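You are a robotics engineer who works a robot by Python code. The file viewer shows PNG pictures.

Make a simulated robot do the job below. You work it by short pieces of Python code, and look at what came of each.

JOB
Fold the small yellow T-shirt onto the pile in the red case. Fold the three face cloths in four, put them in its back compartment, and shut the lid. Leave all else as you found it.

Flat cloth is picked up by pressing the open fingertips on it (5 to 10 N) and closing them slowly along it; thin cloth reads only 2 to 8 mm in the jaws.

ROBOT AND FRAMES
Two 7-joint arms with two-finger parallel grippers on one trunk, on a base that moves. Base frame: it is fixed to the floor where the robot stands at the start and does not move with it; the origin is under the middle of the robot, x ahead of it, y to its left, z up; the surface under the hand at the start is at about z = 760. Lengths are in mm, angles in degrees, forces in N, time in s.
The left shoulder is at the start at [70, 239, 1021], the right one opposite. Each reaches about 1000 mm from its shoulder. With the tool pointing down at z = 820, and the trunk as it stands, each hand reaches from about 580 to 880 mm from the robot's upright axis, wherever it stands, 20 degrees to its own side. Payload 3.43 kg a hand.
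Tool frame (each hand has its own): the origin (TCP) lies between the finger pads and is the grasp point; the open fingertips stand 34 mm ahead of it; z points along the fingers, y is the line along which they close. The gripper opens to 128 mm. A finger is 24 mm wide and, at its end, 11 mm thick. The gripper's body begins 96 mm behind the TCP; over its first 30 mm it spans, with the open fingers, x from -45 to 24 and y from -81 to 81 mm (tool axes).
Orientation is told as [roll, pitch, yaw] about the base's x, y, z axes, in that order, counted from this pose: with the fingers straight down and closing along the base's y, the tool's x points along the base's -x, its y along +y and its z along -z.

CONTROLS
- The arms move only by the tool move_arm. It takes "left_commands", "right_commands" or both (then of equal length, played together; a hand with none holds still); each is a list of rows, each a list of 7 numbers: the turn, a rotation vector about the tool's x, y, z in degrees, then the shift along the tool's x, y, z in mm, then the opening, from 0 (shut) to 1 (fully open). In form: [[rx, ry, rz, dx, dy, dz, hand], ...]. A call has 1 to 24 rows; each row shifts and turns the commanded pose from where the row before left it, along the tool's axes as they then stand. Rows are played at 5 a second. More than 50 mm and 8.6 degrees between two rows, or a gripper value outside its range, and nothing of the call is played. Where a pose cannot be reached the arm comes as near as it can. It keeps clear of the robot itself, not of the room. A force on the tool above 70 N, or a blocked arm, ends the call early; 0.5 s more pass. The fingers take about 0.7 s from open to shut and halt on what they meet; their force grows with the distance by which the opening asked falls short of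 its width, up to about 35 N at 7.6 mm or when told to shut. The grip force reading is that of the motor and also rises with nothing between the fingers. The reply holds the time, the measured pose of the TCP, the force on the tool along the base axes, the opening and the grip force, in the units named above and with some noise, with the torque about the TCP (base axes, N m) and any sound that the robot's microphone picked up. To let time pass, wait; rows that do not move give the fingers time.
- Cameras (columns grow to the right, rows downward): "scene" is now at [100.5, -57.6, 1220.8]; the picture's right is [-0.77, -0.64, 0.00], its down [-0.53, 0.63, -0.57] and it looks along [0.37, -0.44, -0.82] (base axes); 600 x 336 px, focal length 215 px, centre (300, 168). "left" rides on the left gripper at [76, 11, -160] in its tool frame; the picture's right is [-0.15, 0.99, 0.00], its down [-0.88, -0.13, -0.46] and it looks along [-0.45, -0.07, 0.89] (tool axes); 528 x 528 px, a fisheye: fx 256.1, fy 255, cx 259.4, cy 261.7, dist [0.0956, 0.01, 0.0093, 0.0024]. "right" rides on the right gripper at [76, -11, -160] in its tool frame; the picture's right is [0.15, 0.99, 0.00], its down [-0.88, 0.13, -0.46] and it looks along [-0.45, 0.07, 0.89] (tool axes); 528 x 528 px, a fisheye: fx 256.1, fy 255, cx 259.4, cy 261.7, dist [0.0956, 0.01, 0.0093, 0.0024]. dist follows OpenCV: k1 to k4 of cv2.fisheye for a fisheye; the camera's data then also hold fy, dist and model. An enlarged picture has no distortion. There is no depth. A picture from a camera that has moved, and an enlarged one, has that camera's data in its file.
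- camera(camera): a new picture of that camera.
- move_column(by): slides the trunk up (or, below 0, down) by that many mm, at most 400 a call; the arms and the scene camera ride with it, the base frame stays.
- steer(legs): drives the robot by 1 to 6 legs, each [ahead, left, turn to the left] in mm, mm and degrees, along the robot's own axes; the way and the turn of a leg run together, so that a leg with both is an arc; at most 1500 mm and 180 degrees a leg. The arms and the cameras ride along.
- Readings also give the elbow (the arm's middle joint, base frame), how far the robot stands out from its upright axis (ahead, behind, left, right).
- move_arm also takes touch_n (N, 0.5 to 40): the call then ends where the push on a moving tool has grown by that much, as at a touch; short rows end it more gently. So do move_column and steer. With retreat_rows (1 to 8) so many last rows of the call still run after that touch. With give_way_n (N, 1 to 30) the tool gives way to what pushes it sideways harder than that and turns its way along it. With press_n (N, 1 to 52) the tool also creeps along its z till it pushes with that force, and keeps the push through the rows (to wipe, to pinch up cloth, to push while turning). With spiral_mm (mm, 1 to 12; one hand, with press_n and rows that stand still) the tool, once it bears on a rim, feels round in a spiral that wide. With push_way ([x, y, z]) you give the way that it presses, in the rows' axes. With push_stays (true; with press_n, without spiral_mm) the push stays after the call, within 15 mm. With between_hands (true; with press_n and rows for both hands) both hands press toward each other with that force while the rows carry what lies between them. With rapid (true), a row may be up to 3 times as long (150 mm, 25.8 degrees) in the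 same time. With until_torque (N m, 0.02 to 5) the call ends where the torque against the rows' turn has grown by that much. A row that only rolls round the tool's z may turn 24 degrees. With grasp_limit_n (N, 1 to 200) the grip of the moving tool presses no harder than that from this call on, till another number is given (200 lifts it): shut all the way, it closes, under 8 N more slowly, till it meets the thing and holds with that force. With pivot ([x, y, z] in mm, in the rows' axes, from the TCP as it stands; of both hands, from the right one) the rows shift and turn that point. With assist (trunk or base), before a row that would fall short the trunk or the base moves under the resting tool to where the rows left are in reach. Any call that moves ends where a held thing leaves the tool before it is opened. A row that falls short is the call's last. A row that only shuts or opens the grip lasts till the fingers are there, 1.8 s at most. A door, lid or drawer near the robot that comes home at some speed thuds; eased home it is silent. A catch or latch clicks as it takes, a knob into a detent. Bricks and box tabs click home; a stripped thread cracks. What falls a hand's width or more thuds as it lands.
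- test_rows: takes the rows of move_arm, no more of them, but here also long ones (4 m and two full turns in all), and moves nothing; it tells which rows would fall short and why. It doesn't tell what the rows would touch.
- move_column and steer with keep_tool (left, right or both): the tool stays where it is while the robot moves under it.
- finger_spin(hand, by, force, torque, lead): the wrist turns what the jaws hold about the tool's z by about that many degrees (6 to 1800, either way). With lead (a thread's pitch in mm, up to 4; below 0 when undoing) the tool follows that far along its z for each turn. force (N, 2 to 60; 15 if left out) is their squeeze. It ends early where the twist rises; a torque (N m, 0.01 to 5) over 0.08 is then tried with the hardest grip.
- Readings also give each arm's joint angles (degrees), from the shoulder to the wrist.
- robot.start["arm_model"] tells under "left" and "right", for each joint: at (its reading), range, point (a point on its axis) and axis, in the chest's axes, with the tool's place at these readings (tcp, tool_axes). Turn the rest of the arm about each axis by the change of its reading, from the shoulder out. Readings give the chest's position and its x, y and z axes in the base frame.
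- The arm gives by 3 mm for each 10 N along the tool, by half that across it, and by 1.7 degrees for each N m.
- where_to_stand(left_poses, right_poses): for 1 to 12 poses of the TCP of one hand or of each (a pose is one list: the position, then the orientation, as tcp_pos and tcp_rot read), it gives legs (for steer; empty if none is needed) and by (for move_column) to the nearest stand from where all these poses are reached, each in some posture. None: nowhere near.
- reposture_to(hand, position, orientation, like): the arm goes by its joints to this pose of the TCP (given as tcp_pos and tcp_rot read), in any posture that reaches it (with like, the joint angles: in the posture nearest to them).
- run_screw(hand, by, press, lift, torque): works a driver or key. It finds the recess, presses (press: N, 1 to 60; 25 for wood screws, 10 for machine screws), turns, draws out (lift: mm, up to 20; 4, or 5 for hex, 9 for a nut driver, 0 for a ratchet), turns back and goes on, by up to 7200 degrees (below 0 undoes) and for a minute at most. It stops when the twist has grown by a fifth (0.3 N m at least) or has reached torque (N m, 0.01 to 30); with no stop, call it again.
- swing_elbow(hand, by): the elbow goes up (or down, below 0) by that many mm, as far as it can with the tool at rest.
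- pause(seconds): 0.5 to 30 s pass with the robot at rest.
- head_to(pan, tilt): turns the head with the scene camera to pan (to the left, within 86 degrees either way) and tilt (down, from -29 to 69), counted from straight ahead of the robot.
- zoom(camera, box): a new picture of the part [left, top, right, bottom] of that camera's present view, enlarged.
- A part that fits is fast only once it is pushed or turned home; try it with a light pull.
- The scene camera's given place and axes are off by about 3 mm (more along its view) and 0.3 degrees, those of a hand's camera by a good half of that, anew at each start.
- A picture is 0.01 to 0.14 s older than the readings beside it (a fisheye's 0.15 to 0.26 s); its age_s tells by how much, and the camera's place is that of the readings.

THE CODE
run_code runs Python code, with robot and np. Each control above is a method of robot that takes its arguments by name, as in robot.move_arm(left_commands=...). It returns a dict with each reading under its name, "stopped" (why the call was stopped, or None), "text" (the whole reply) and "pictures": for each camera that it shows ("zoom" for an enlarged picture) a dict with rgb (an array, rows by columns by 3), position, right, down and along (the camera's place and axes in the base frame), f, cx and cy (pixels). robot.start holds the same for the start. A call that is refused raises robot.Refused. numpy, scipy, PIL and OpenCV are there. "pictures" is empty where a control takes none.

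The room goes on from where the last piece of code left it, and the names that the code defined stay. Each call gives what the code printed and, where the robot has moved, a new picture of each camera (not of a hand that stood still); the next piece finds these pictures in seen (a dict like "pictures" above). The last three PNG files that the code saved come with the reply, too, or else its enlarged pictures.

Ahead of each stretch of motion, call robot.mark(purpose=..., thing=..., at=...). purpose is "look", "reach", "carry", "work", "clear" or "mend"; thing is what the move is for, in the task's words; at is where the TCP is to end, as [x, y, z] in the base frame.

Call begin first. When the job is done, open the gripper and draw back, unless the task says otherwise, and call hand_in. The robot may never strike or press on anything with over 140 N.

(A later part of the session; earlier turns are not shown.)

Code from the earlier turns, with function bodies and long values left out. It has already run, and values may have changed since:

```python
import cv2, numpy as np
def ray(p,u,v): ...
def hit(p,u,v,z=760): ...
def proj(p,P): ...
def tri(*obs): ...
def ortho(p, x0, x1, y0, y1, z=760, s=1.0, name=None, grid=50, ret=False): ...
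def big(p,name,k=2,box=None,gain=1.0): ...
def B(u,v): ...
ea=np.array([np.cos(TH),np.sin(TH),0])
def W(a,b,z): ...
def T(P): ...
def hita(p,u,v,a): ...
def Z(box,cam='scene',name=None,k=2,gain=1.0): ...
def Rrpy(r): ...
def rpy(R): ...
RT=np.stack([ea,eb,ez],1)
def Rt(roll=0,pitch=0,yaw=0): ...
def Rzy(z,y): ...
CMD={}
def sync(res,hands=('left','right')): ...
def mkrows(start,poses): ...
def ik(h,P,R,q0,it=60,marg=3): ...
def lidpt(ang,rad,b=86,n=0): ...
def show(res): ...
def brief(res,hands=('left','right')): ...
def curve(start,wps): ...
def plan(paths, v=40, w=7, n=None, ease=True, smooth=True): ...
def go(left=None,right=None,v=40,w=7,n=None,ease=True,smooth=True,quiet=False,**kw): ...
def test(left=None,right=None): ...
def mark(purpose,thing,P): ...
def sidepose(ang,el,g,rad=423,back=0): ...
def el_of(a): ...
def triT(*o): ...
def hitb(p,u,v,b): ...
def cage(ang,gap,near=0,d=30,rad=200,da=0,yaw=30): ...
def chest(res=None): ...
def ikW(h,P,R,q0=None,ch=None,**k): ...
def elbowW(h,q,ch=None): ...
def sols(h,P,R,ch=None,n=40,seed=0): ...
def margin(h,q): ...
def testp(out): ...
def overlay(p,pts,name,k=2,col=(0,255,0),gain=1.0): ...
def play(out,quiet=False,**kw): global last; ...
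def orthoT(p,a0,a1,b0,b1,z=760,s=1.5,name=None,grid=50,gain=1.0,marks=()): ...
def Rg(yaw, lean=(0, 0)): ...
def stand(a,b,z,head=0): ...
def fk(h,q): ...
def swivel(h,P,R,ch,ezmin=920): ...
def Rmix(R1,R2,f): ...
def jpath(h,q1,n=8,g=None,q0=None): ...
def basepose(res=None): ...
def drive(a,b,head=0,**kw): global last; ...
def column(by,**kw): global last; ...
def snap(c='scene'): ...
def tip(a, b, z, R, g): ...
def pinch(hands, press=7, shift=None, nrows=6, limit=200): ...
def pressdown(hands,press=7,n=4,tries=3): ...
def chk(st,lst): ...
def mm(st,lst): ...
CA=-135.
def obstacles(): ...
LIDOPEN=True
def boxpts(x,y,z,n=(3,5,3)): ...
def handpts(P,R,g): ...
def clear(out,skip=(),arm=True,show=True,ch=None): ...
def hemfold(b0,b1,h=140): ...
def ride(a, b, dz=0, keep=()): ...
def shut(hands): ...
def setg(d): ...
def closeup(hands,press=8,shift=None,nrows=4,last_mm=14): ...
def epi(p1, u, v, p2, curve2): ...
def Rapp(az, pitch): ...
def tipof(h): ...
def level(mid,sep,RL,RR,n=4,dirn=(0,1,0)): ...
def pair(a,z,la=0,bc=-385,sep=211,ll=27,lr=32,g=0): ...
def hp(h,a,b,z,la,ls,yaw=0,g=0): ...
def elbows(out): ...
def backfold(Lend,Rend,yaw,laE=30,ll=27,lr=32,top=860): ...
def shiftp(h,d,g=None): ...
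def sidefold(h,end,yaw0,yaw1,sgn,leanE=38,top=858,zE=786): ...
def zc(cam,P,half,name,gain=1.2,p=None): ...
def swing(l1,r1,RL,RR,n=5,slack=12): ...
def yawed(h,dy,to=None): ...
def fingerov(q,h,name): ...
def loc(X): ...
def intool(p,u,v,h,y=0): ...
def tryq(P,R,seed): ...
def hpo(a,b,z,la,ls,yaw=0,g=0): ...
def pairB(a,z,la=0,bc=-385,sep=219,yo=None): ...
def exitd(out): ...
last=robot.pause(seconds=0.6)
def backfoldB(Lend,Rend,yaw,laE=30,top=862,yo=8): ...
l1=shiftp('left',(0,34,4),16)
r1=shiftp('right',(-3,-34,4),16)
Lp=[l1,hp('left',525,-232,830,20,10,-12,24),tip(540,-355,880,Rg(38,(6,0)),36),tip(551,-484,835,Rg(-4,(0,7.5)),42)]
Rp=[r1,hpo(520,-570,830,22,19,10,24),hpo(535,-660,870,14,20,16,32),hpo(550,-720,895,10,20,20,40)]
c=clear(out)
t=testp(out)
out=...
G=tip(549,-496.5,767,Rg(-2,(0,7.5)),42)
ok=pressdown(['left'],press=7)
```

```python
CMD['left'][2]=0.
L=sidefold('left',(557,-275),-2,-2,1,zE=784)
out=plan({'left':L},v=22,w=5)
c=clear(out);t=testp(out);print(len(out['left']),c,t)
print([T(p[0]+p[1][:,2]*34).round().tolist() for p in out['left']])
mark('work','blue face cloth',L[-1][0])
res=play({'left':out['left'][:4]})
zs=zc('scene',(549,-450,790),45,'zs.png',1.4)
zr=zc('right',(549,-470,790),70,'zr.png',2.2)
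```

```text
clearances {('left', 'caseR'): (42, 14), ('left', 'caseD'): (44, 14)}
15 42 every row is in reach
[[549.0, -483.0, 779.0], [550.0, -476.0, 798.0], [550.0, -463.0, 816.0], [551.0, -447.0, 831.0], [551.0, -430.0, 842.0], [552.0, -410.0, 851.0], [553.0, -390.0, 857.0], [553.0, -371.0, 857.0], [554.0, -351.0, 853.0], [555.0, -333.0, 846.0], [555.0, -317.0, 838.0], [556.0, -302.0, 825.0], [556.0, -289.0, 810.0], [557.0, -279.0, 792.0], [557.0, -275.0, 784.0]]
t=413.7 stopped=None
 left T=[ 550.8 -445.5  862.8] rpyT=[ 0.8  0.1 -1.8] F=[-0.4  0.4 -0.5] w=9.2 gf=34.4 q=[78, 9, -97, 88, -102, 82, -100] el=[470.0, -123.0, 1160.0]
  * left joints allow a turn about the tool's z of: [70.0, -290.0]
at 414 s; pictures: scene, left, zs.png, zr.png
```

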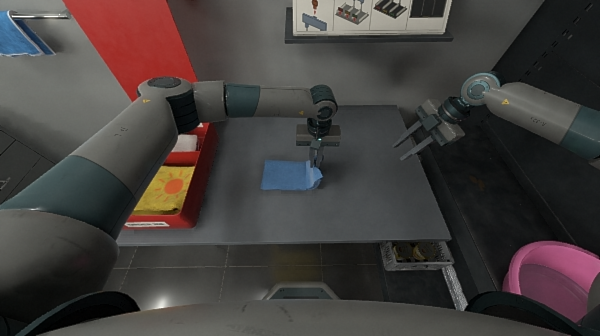

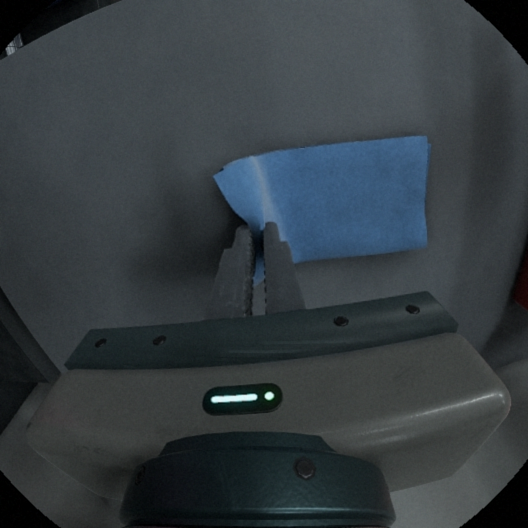

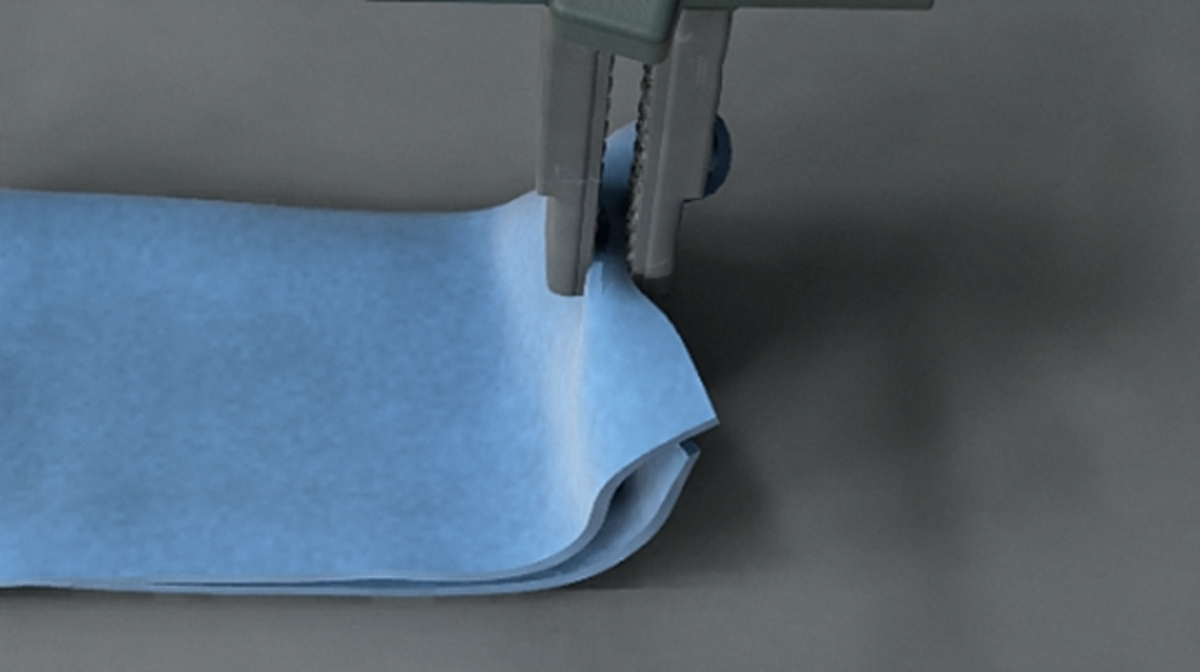

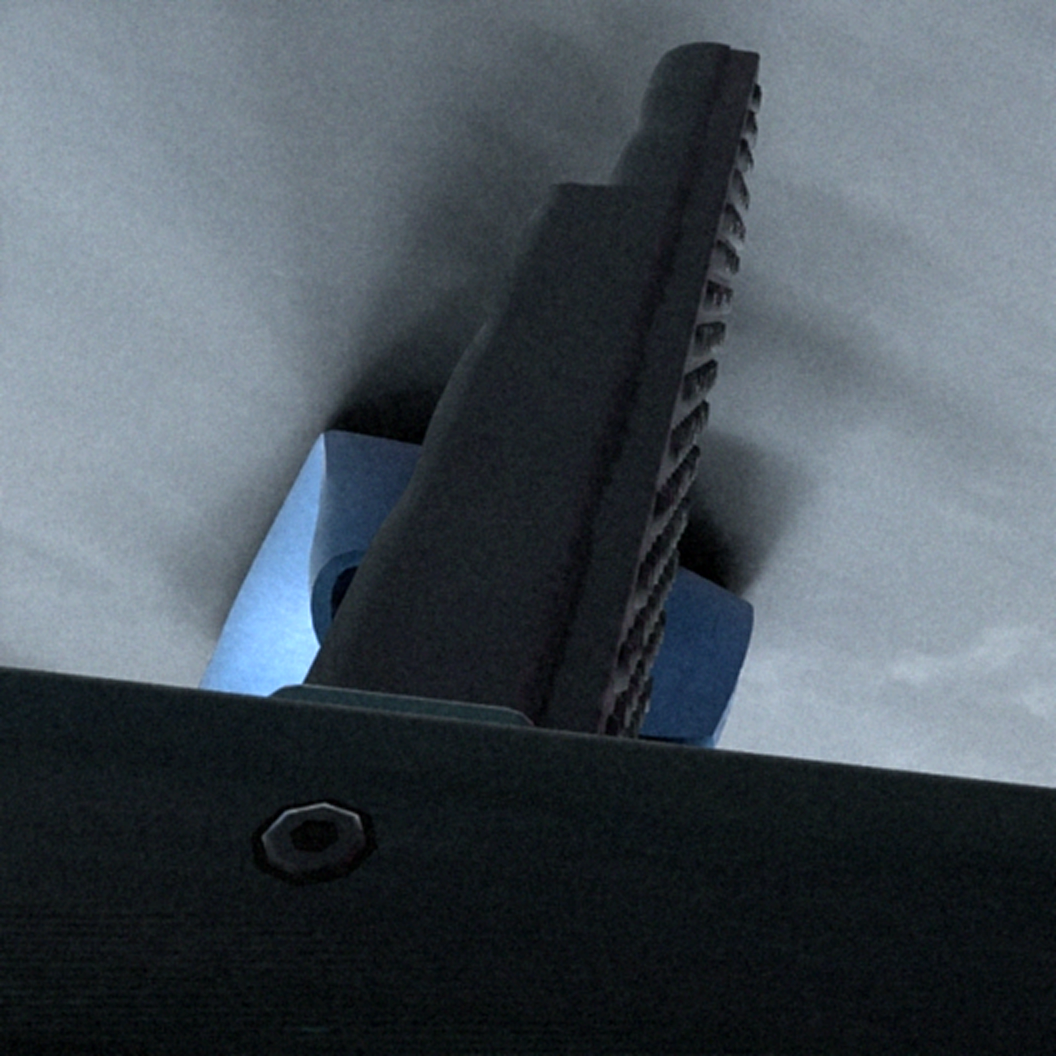

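```python
res=play({'left':out['left'][4:]})
zs=zc('scene',(555,-330,780),50,'zs.png',1.3)
orthoT(zs,460,660,-440,-200,z=776,s=3.5,name='so.png',grid=20)
```

```text
t=416.9 stopped=None
 left T=[ 557.9 -255.1  810.6] rpyT=[-38.2  -0.1  -2.2] F=[-0.8  0.6  1.8] w=9.4 gf=34.6 q=[58, 45, -82, 95, -83, 50, -145] el=[334.0, 128.0, 1087.0]
  * left joints allow a turn about the tool's z of: [20.0, -360.0]
at 417 s; pictures: scene, left, zs.png, so.png
```

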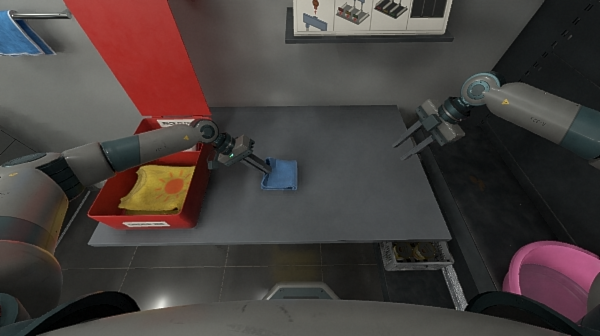

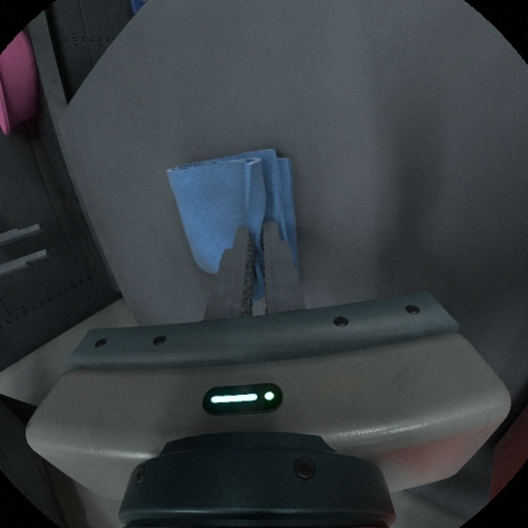

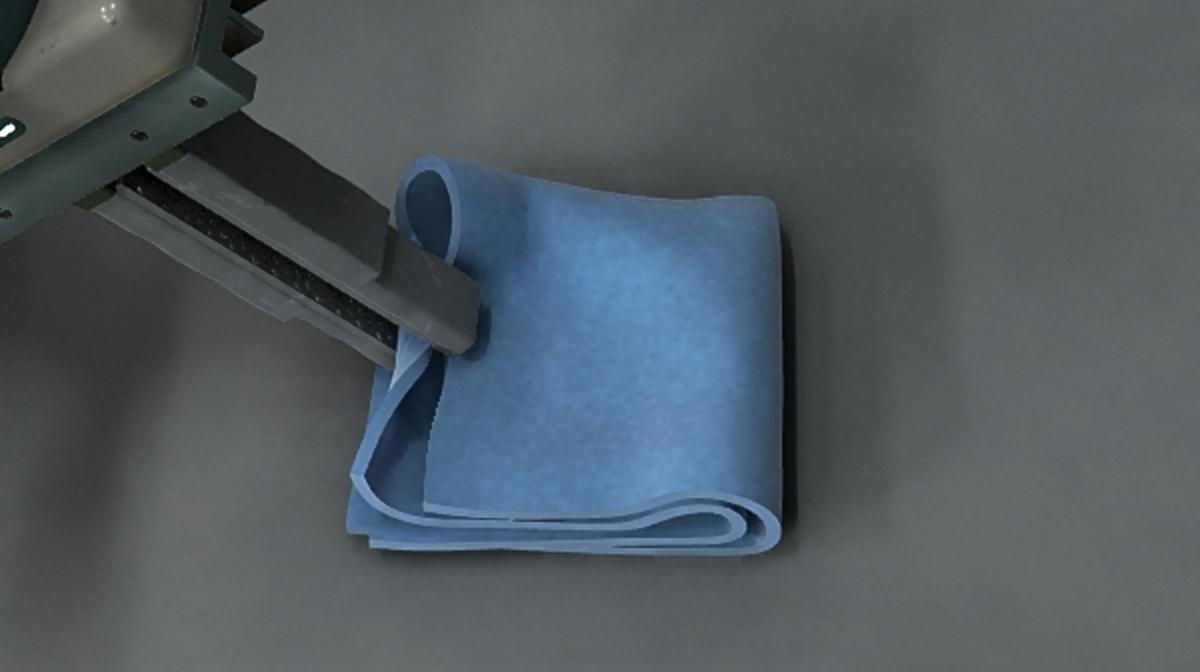

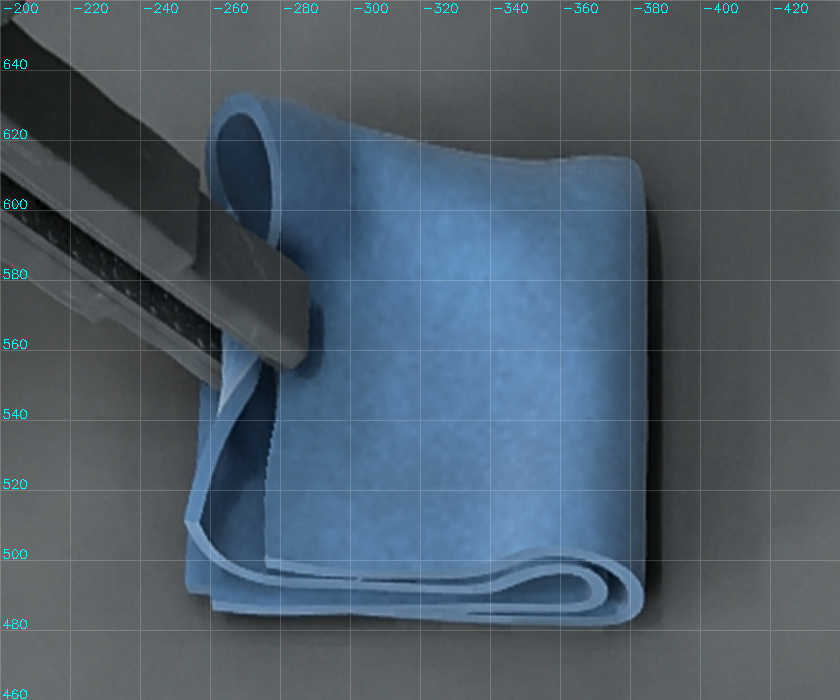

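```python
sync(last,['left'])
p1=shiftp('left',(0,2,4),22)
t0=tipof('left');R=CMD['left'][1]
Lp=[tip(t0[0],t0[1]+22,t0[2]+8,R,24),tip(t0[0],t0[1]+48,t0[2]+22,R,28),tip(557,-240,845,Rg(-1,(0,-24)),50),tip(556,-272,838,Rg(-1,(0,-12)),72)]
mark('clear','blue face cloth',Lp[-1][0])
res=go(left=[p1],n=2,quiet=True)
res=go(left=Lp,v=18,w=5)
zs=zc('scene',(555,-320,780),50,'zs.png',1.3)
orthoT(zs,460,660,-440,-200,z=772,s=3.5,name='so.png',grid=20)
pl=snap('left');orthoT(pl,460,660,-440,-200,z=772,s=3.5,name='a.png',grid=20,gain=1.4)
```

```text
t=420.3 stopped=None
 left T=[ 556.  -265.3  872. ] rpyT=[-12.   -0.3  -0.8] F=[ 0.   0.4 -0.4] w=72.4 gf=0.0 q=[73, 38, -90, 104, -101, 72, -113] el=[399.0, 83.0, 1155.0]
  * left joints allow a turn about the tool's z of: [60.0, -290.0]
at 420 s; pictures: scene, left, zs.png, so.png, a.png
```

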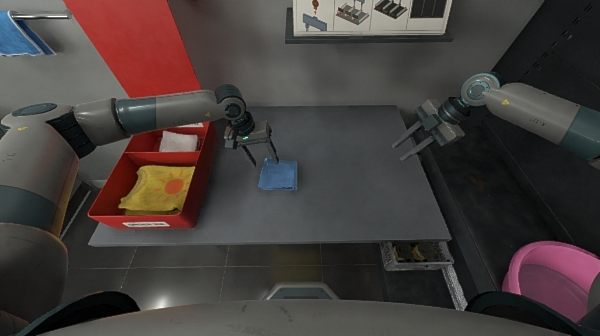

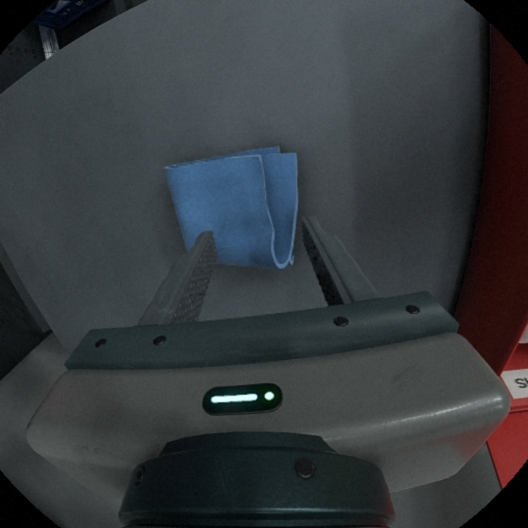

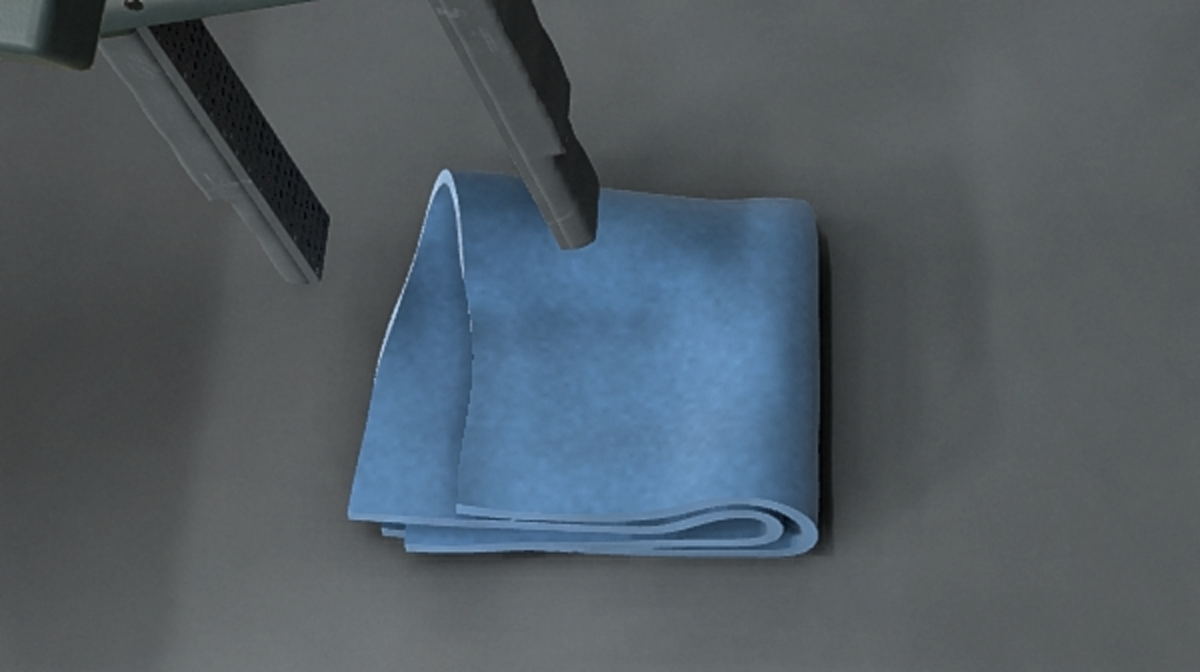

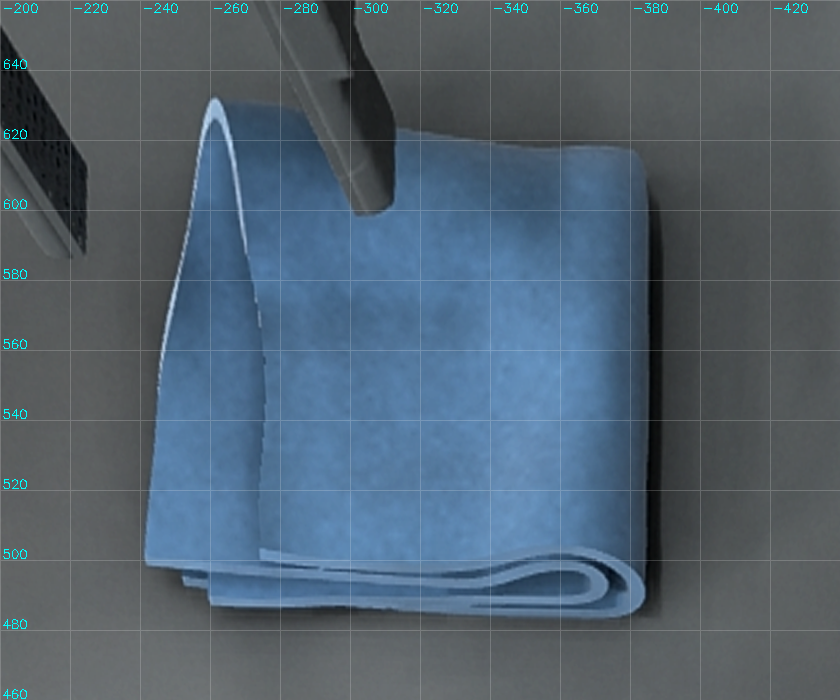

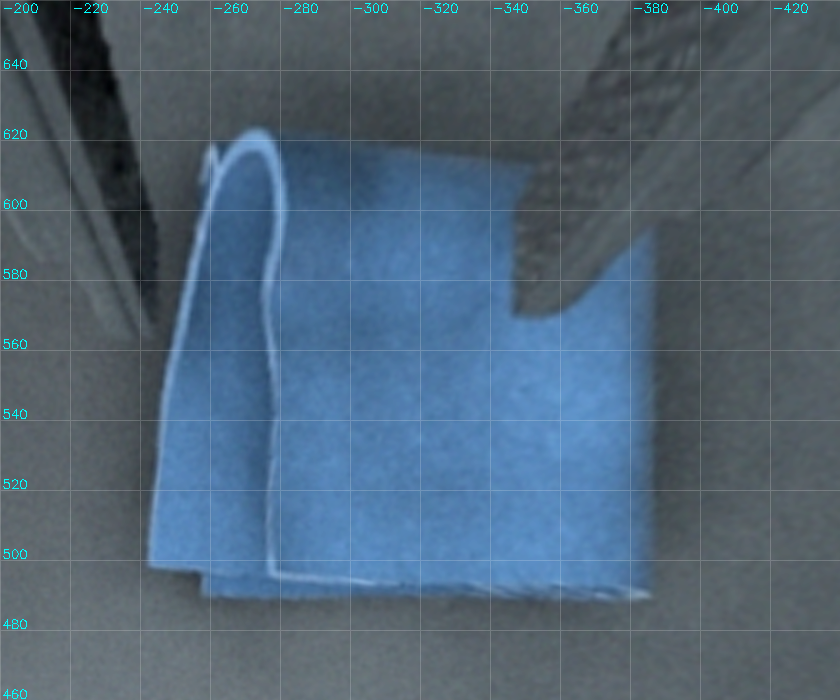

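```python
bo=-241.0
def gp(b_mid,g,ln,z): return tip(555,b_mid,z,Rg(-2,(0,-ln)),g)
G=gp(bo-39.4,80,9.8,770.5)
mark('reach','folded blue face cloth',G[0])
res=go(left=[gp(bo-38,80,10.5,810),G],v=16)
ok=pressdown(['left'],press=6)
t0=tipof('left');print(t0)
zs=zc('scene',(555,-310,780),50,'zs.png',1.3)
```

```text
t=422.0 stopped=None
 left T=[ 555.1 -275.3  804.4] rpyT=[-10.1  -0.4  -1.9] F=[-0.1 -0.4  0.9] w=80.2 gf=0.0 q=[69, 34, -93, 99, -106, 69, -115] el=[402.0, 60.0, 1119.0]
  * left joints allow a turn about the tool's z of: [60.0, -320.0]
press {'left': (np.float64(6.1), array([ 555.1, -276. ,  802.4]))}
[ 555.1 -281.8  768.9]
at 423 s; pictures: scene, left, zs.png
```

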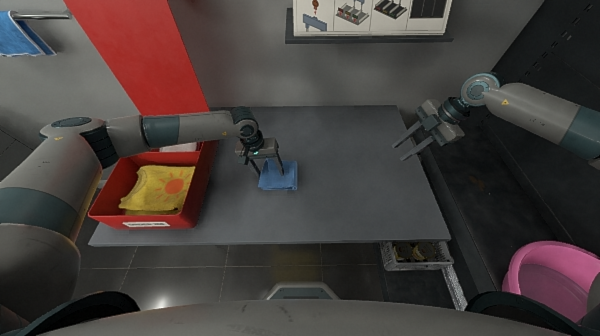

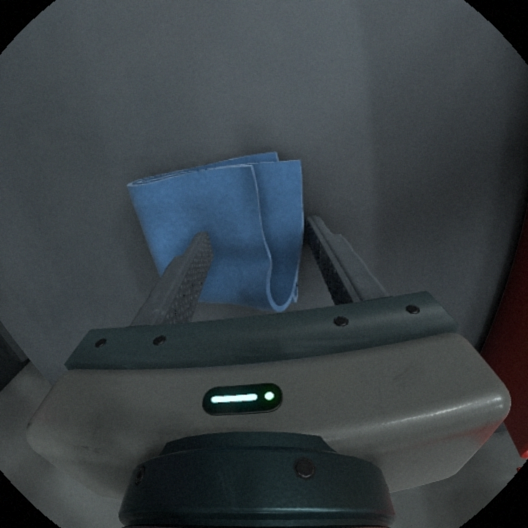

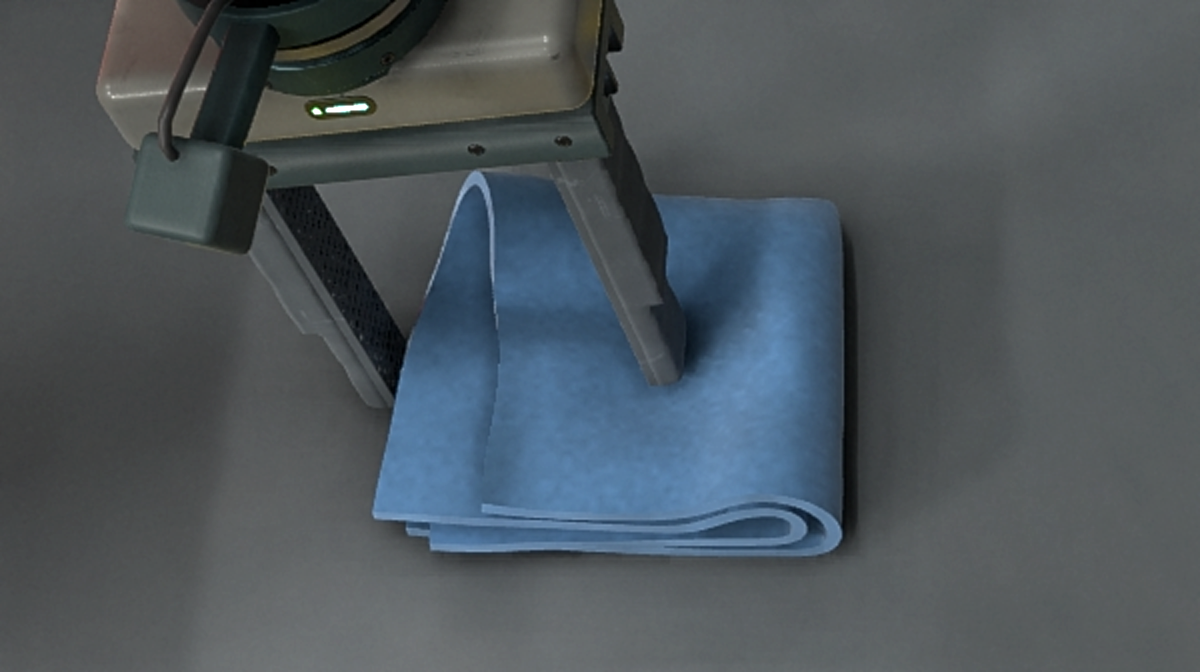

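```python
bo=t0[1]+39.4
rows=[]
for g,ln in ((74,10.6),(67,11.6),(60,12.8),(54,14.2)):
    rows.append(tip(t0[0],bo-g/2*np.cos(np.radians(ln)),768.4,Rg(-2,(0,-ln)),g))
bi=bo-54*np.cos(np.radians(14.2))
for g,ln in ((48,15.4),(42,17),(36,18.8),(31,20),(26,20.5)):
    rows.append(tip(t0[0],bi+g/2*np.cos(np.radians(ln)),768.2,Rg(-2,(0,-ln)),g))
res=play({'left':rows},press_n=6)
print(tipof('left'))
zs=zc('scene',(555,-310,780),50,'zs.png',1.3)
zl=zc('left',(545,-295,785),110,'zl.png',1.5)
```

```text
t=425.4 stopped=None
 left T=[ 555.4 -268.6  801. ] rpyT=[-20.1  -0.6  -2.2] F=[0.1 3.9 4.1] w=25.5 gf=1.3 q=[65, 39, -90, 99, -102, 60, -123] el=[377.0, 90.0, 1107.0]
  * left joints allow a turn about the tool's z of: [50.0, -300.0]
[ 555.3 -280.3  769.1]
at 425 s; pictures: scene, left, zs.png, zl.png
```

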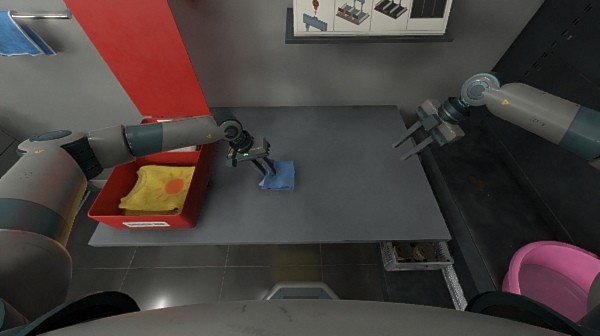

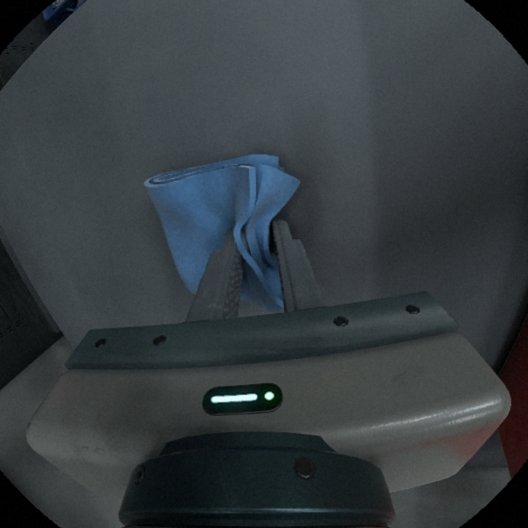

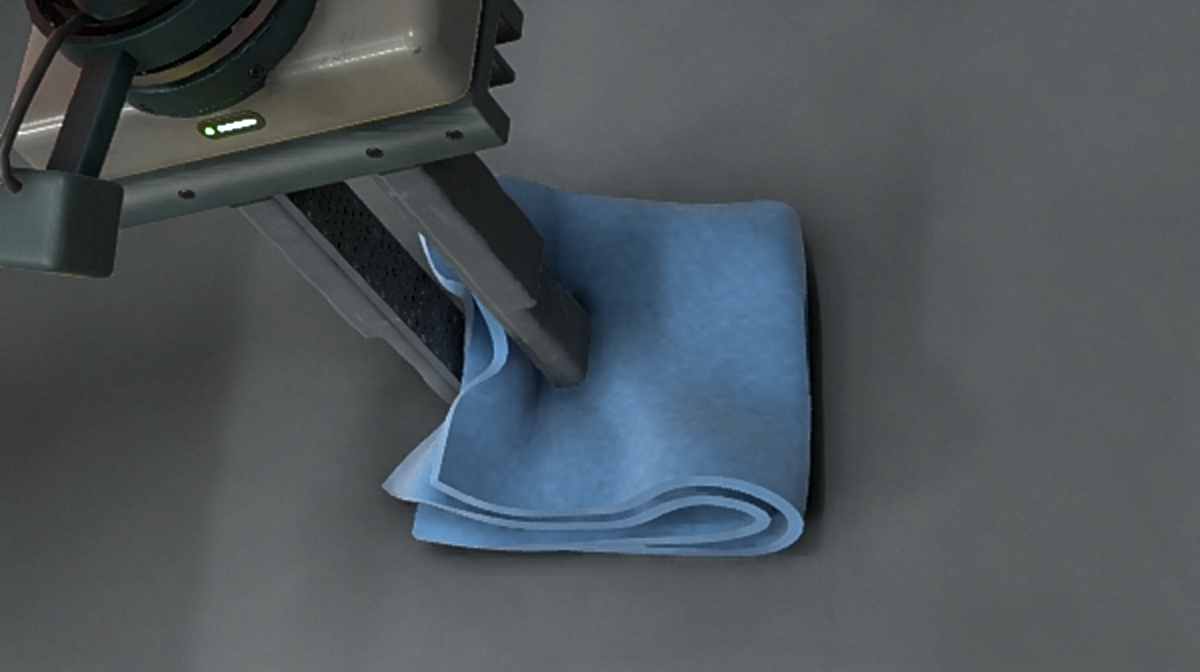

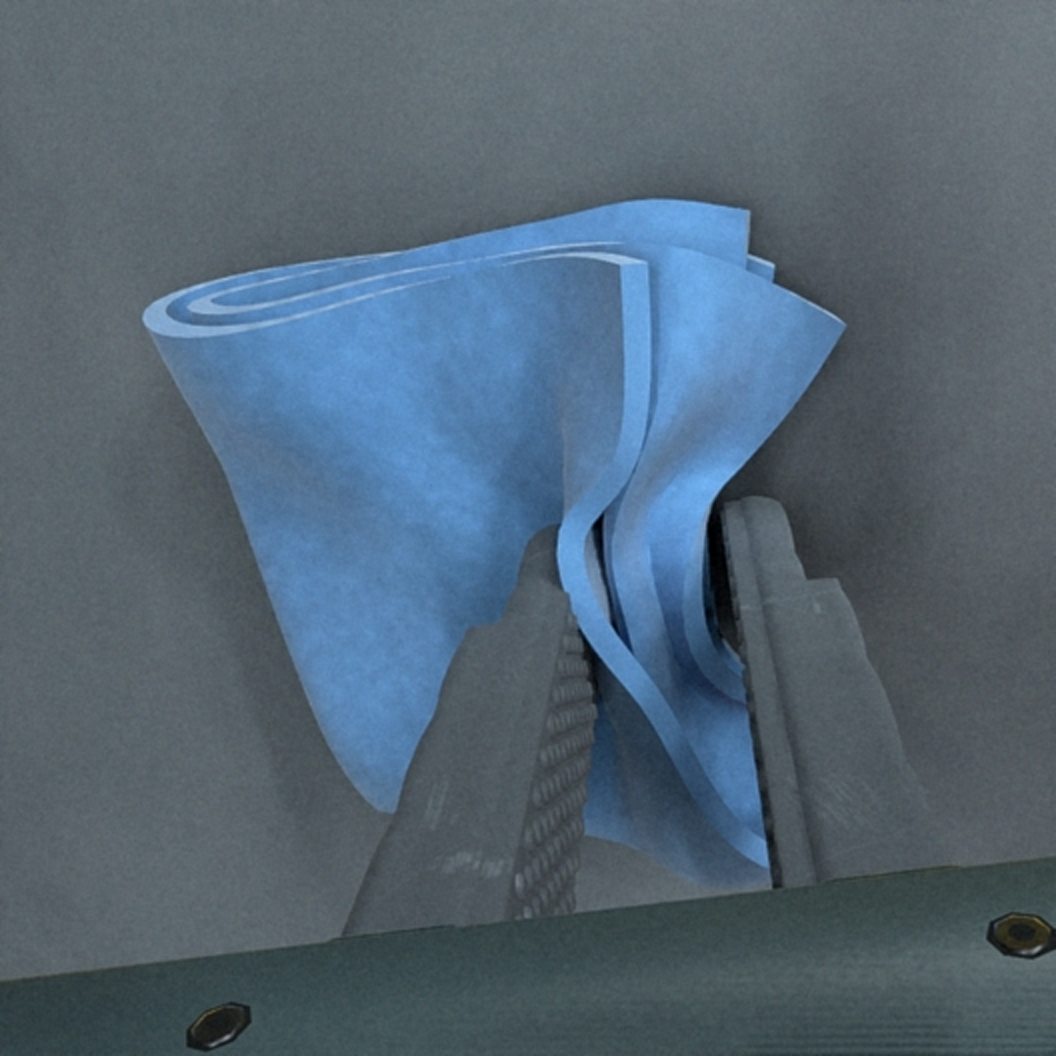

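```python
res=shut(['left']);sync(res,['left']);CMD['left'][2]=0.
t0=tipof('left');print(t0)
Lp=[tip(t0[0],t0[1]-8,810,Rg(-2,(0,-20)),0),tip(560,-305,880,Rg(-1,(0,-17)),0),tip(580,-295,1020,Rg(0,(0,-17)),0)]
out=plan({'left':Lp},v=28)
c=clear(out);t=testp(out);print(len(out['left']),c,t)
mark('carry','folded blue face cloth',Lp[-1][0])
res=play(out)
zs=zc('scene',(580,-305,970),60,'zs.png',1.4)
zl=zc('left',(580,-305,980),110,'zl.png',1.4)
```

```text
{'left': (11.1, 31.8)}
[ 554.3 -283.9  770.1]
clearances {}
11 107 every row is in reach
t=430.0 stopped=None
 left T=[ 581.3 -285.  1050. ] rpyT=[-16.8  -0.2   0.1] F=[-0.6 -0.1  0.2] w=10.1 gf=28.5 q=[86, 37, -81, 104, -85, 82, -113] el=[416.0, 80.0, 1238.0]
  * left joints allow a turn about the tool's z of: [50.0, -290.0]
at 430 s; pictures: scene, left, zs.png, zl.png
```

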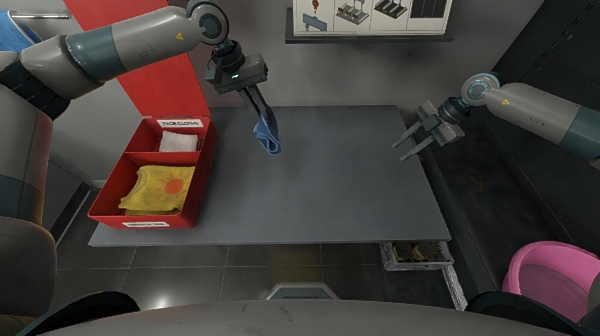

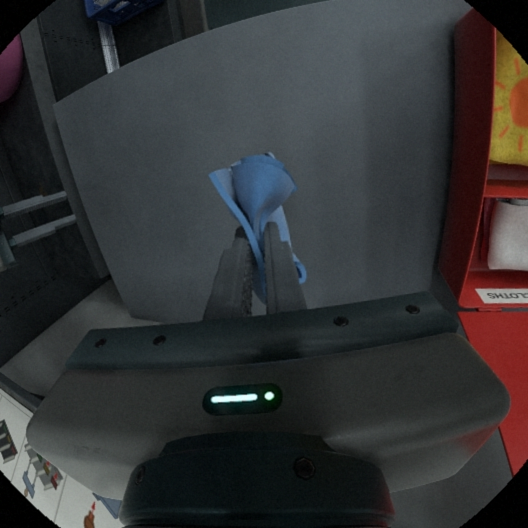

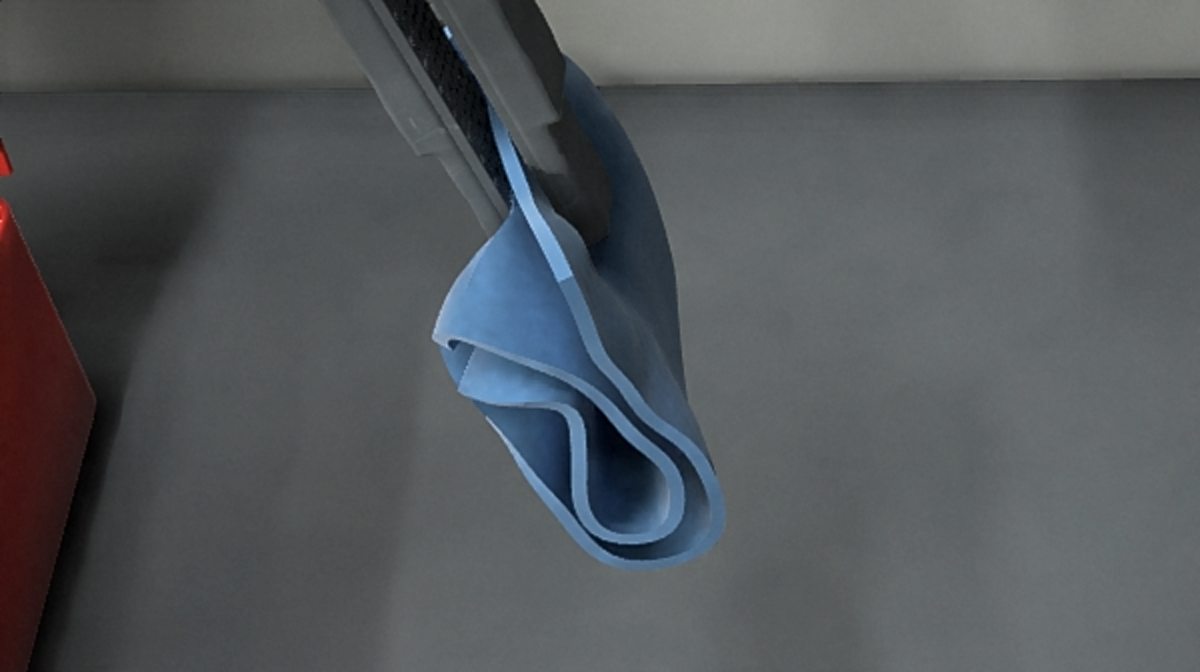

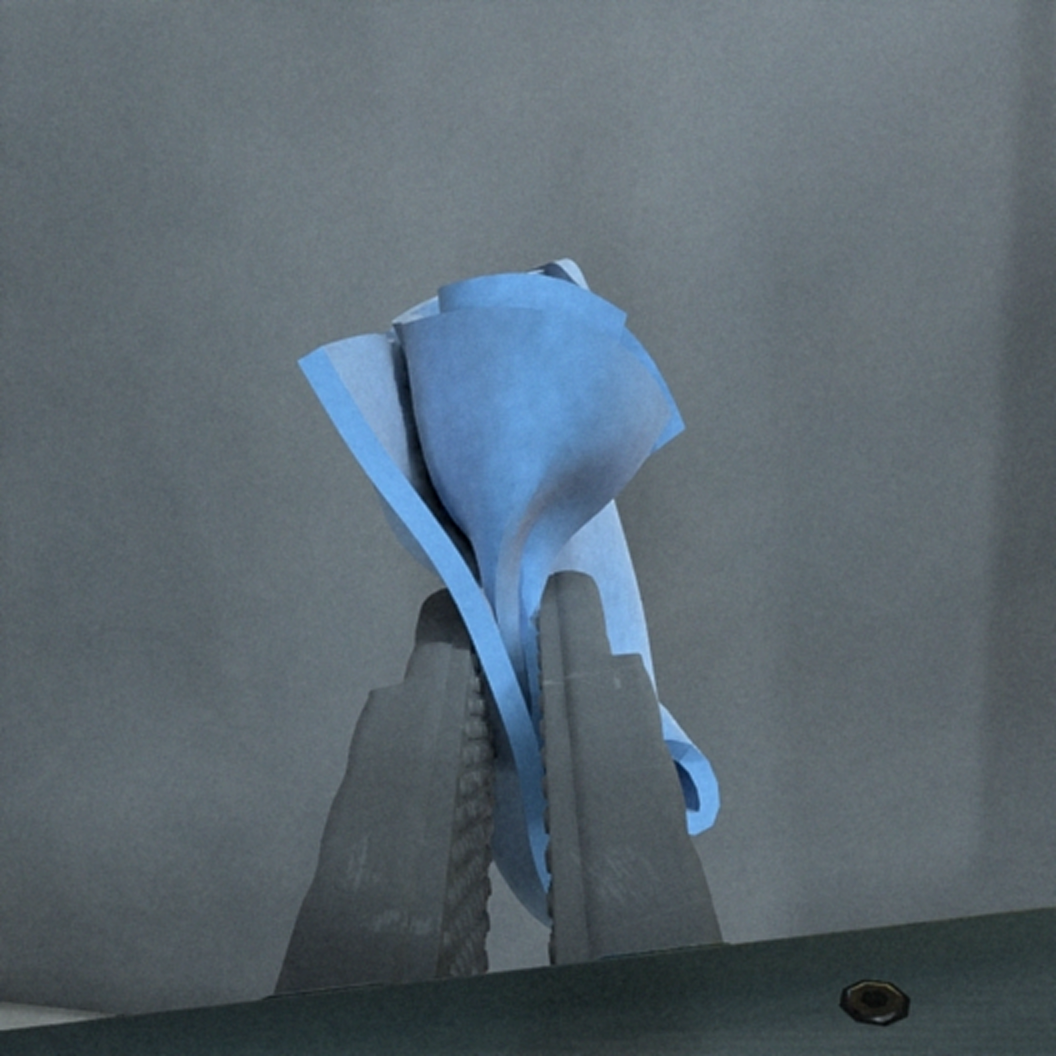

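```python
def side2(ang,el,g,rad=422,back=0,da=-135):
    P,R,_=sidepose(ang,el,g/128,rad,back);return P+ea*da,R,g/128
def chain(h,poses,ch,q0):
    q=np.array(q0,float);mm=99;worst=None
    for p in poses:
        q,e=ikW(h,p[0],p[1],q,ch,it=40,marg=3)
        m=margin(h,q) if e<1.5 else -e
        if m<mm: mm=m;worst=q.round().astype(int).tolist()
    return round(float(mm)),worst
qL=last['left_joint angles'];qR=last['right_joint angles']
place=[tip(640,-10,1005,Rg(0,(0,-17)),0),tip(667,46,905,Rg(0,(0,-21)),0),tip(667,104,828,Rg(0,(0,-25)),0),tip(667,123,835,Rg(0,(0,-17)),0)]
def arc(e0,e1): return [side2(a,e0+(e1-e0)*(1-a/76),80) for a in (76,65,55,45,35,25,15,7,0)]+[side2(0,e1,80,da=d) for d in (-90,-45,0)]
cg=[cage(96.5,56,near=-12,d=-40,da=-135),cage(96.5,24,da=-135),cage(85,24,da=-135),cage(76,24,da=-135)]
for a0,b0,z0 in ((-35,-190,1258),(-70,-190,1258),(-70,-100,1258),(-70,-100,1150),(-90,-60,1120),(-60,-250,1200),(-130,-190,1258),(-150,-190,1150),(-150,-100,1150),(-200,-100,1100)):
    ch=stand(a0,b0,z0)
    print((a0,b0,z0),'place',chain('left',place,ch,qL)[0],'cage',chain('right',cg,ch,qR),'arc',[chain('left',arc(*e),ch,[110,20,-110,110,-70,60,-100])[0] for e in ((10,55),(20,70),(30,85))])
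```

```text
(-35, -190, 1258) place 8 cage (36, [62, 13, -65, 69, -71, 15, 135]) arc [-198, -121, -72]
(-70, -190, 1258) place 3 cage (30, [62, 7, -57, 58, -65, 22, 122]) arc [-139, -120, -39]
(-70, -100, 1258) place 13 cage (40, [61, 17, -57, 64, -57, 25, 118]) arc [-136, -79, -39]
(-70, -100, 1150) place 20 cage (35, [72, 21, -63, 70, -63, 23, 137]) arc [-121, -75, -38]
(-90, -60, 1120) place 22 cage (40, [74, 22, -61, 65, -58, 29, 132]) arc [-125, -47, 5]
(-60, -250, 1200) place -60 cage (27, [68, 4, -64, 60, -76, 17, 141]) arc [-144, -94, -54]
(-130, -190, 1258) place -48 cage (19, [68, -4, -46, 28, -54, 37, 99]) arc [-91, -43, 6]
(-150, -190, 1150) place -34 cage (18, [78, -5, -48, 25, -57, 38, 109]) arc [-77, -12, 11]
(-150, -100, 1150) place -6 cage (30, [75, 7, -52, 37, -54, 39, 113]) arc [-76, -12, 12]
(-200, -100, 1100) place -76 cage (-26, [83, 1, -51, 22, -52, 43, 110]) arc [-20, 11, 23]
at 430 s; pictures: none, as the robot has not moved
```

```python
import itertools
res_=[]
for a0,b0,z0 in itertools.product((-100,-125,-150),(-90,-40,10),(1020,1090)):
    ch=stand(a0,b0,z0)
    p=chain('left',place,ch,qL);c_=chain('right',cg,ch,qR)
    a_=[chain('left',arc(*e),ch,[110,20,-110,110,-70,60,-100]) for e in ((20,75),(30,85))]
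    print((a0,b0,z0),'place',p[0],'cage',c_[0],'arc',a_[0][0],a_[1])
```

```text
(-100, -90, 1020) place 14 cage 30 arc 3 (11, [128, 40, -114, 133, -72, 73, -95])
(-100, -90, 1090) place 18 cage 37 arc -22 (7, [128, 40, -117, 137, -81, 69, -89])
(-100, -40, 1020) place 15 cage 33 arc 6 (13, [127, 33, -112, 131, -71, 71, -90])
(-100, -40, 1090) place 20 cage 40 arc -21 (9, [127, 32, -115, 135, -80, 67, -83])
(-100, 10, 1020) place 16 cage 37 arc 9 (16, [126, 25, -110, 128, -70, 69, -86])
(-100, 10, 1090) place 21 cage 44 arc 5 (12, [126, 24, -113, 132, -79, 66, -79])
(-125, -90, 1020) place 13 cage 36 arc 7 (15, [132, 41, -111, 129, -71, 76, -98])
(-125, -90, 1090) place 13 cage 37 arc 3 (11, [126, 40, -117, 133, -81, 70, -93])
(-125, -40, 1020) place 14 cage 40 arc 9 (17, [131, 33, -109, 127, -70, 74, -93])
(-125, -40, 1090) place 17 cage 41 arc 5 (13, [125, 32, -115, 131, -80, 68, -87])
(-125, 10, 1020) place 14 cage 43 arc 13 (20, [130, 26, -108, 124, -69, 73, -89])
(-125, 10, 1090) place 20 cage 45 arc 9 (16, [125, 24, -113, 128, -79, 67, -83])
(-150, -90, 1020) place 6 cage 31 arc 11 (19, [130, 40, -111, 125, -72, 77, -101])
(-150, -90, 1090) place 4 cage 32 arc 7 (15, [125, 39, -116, 129, -81, 71, -96])
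(-150, -40, 1020) place -6 cage 34 arc 13 (21, [129, 33, -109, 123, -71, 75, -97])
(-150, -40, 1090) place 9 cage 36 arc 9 (17, [124, 32, -115, 127, -80, 69, -91])
(-150, 10, 1020) place -18 cage 31 arc 16 (24, [128, 26, -108, 120, -70, 74, -93])
(-150, 10, 1090) place 12 cage 33 arc 13 (20, [123, 25, -113, 124, -79, 68, -87])
at 430 s; pictures: none, as the robot has not moved
```

```python
ch=stand(-112,-15,1065)
print(chain('left',place,ch,qL),chain('right',cg,ch,qR),chain('left',arc(28,82),ch,[110,20,-110,110,-70,60,-100]))
c=ride(-112,-15);print(c)
if c>40:
    mark('carry','folded blue face cloth',tip(667,46,925,Rg(0,(0,-21)),0)[0])
    drive(-112,-15)
    print(tipof('left'),tipof('right'),T(last['chest position']))
    if last['left_gripper_width']>6:
        column(1065-T(last['chest position'])[2],keep_tool='both')
    CMD['left'][2]=0.;CMD['right'][2]=40/128
    zs=zc('scene',tuple(tipof('left')+np.array([0,-10,-40])),70,'zs.png',1.4)
```

```text
(18, [102, 7, -78, 46, -78, 97, -137]) (42, [79, 22, -58, 58, -55, 37, 130]) (11, [129, 28, -112, 133, -79, 68, -82])
clearances {}
142
t=433.4 stopped=None
 left T=[ 490.7  103.  1049.9] rpyT=[-16.6  -0.2   1.4] F=[-0.1  0.6  0.6] w=10.1 gf=27.8 q=[86, 37, -81, 104, -86, 82, -112] el=[319.0, 465.0, 1238.0]
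 right T=[ 466.6 -346.   926. ] rpyT=[-10.9 -19.6 114.6] F=[1.  0.2 0.1] w=39.9 gf=0.0 q=[65, 63, -73, 102, -85, 72, 102] el=[168.0, -614.0, 1171.0]
base [-110.2   -7.5    0.2]
[ 491.1   93.3 1017.3] [ 467.7 -333.2  894.5] [-104.9  -10.3 1256.8]
t=437.1 stopped=None
 left T=[ 490.5  102.9 1050.5] rpyT=[-16.6  -0.2   1.4] F=[-0.5  0.7 -0.6] w=10.1 gf=28.5 q=[102, 34, -74, 95, -71, 95, -112] el=[324.0, 441.0, 1153.0]
 right T=[ 466.5 -345.7  926.9] rpyT=[-10.9 -19.6 114.6] F=[1.  0.8 0.4] w=39.9 gf=0.0 q=[82, 62, -66, 103, -74, 91, 109] el=[185.0, -614.0, 1049.0]
chest [-105.9   -9.9 1067.2]
at 437 s; pictures: scene, right, left, zs.png
```

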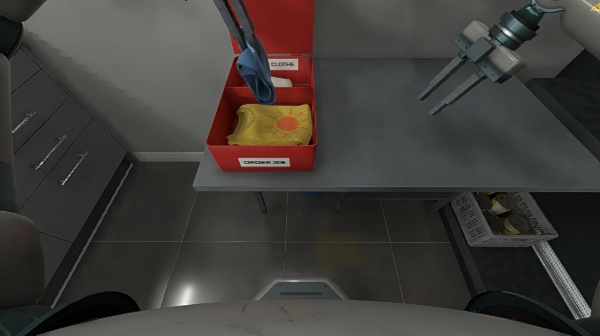

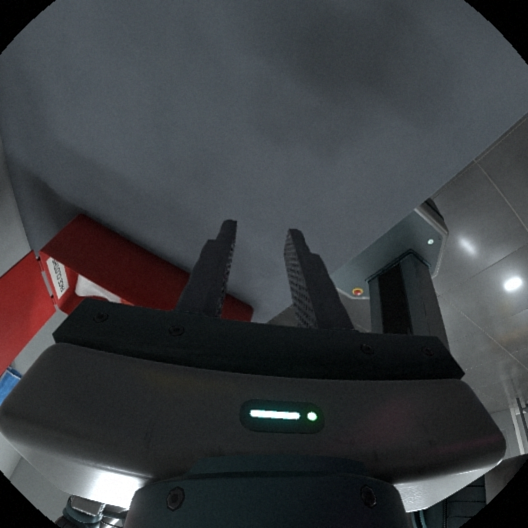

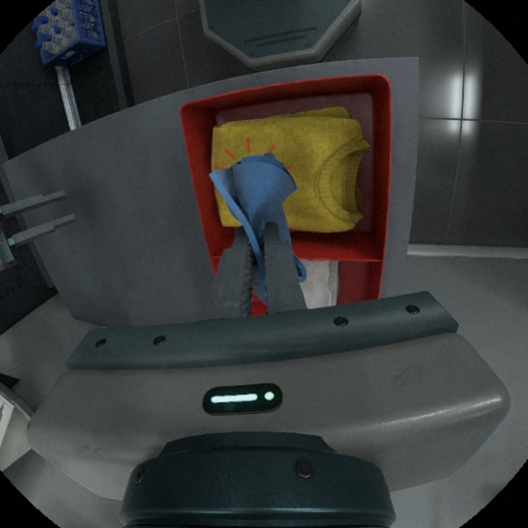

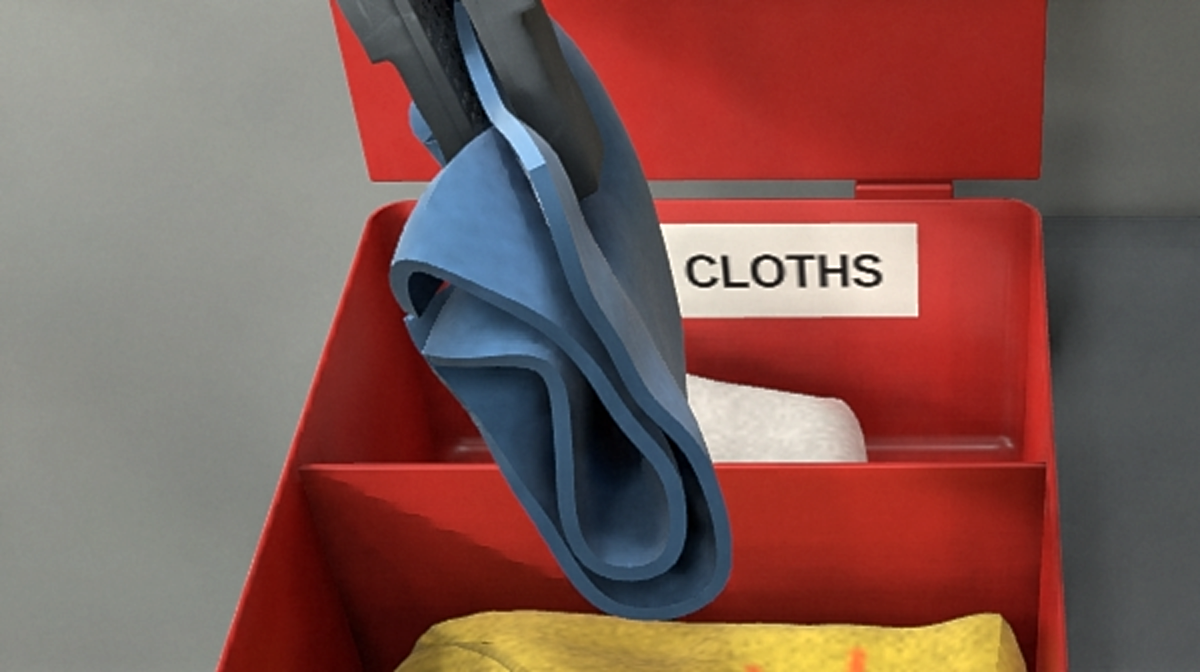

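```python
t0=tipof('left')
for nm,uv in (('bottom',(655,612)),('L1 top',(430,355)),('L4 side',(728,560)),('L4c',(535,165))): print(nm,[np.round(hita(zs,*uv,a)-t0) for a in (t0[0]-66,t0[0]-58)])
Lp=[tip(600,60,1010,Rg(0.5,(0,-18)),0),tip(664,47,975,Rg(0,(0,-20)),0),tip(667,48,920,Rg(0,(0,-21)),0)]
out=plan({'left':Lp},v=24)
c=clear(out);t=testp(out);print(len(out['left']),c,t)
if c>15 and 'every row' in t:
    res=play(out)
    zs=zc('scene',(667,60,860),50,'zs.png',1.3)
    zl=zc('left',(650,50,870),130,'zl.png',1.4)
```

```text
bottom [array([-66., -26., -78.]), array([-58., -24., -85.])]
L1 top [array([-66.,  18.,  -3.]), array([-58.,  21.,  -8.])]
L4 side [array([-66., -47., -61.]), array([-58., -46., -67.])]
L4c [array([-66., -15.,  42.]), array([-58., -13.,  38.])]
clearances {}
12 52 every row is in reach
t=440.6 stopped=None
 left T=[666.9  60.9 951.6] rpyT=[-21.   -0.1  -0.1] F=[0.  0.3 0.4] w=9.9 gf=28.6 q=[94, 16, -77, 53, -80, 90, -141] el=[379.0, 317.0, 1101.0]
  * left joints allow a turn about the tool's z of: [30.0, -320.0]
at 441 s; pictures: scene, left, zs.png, zl.png
```

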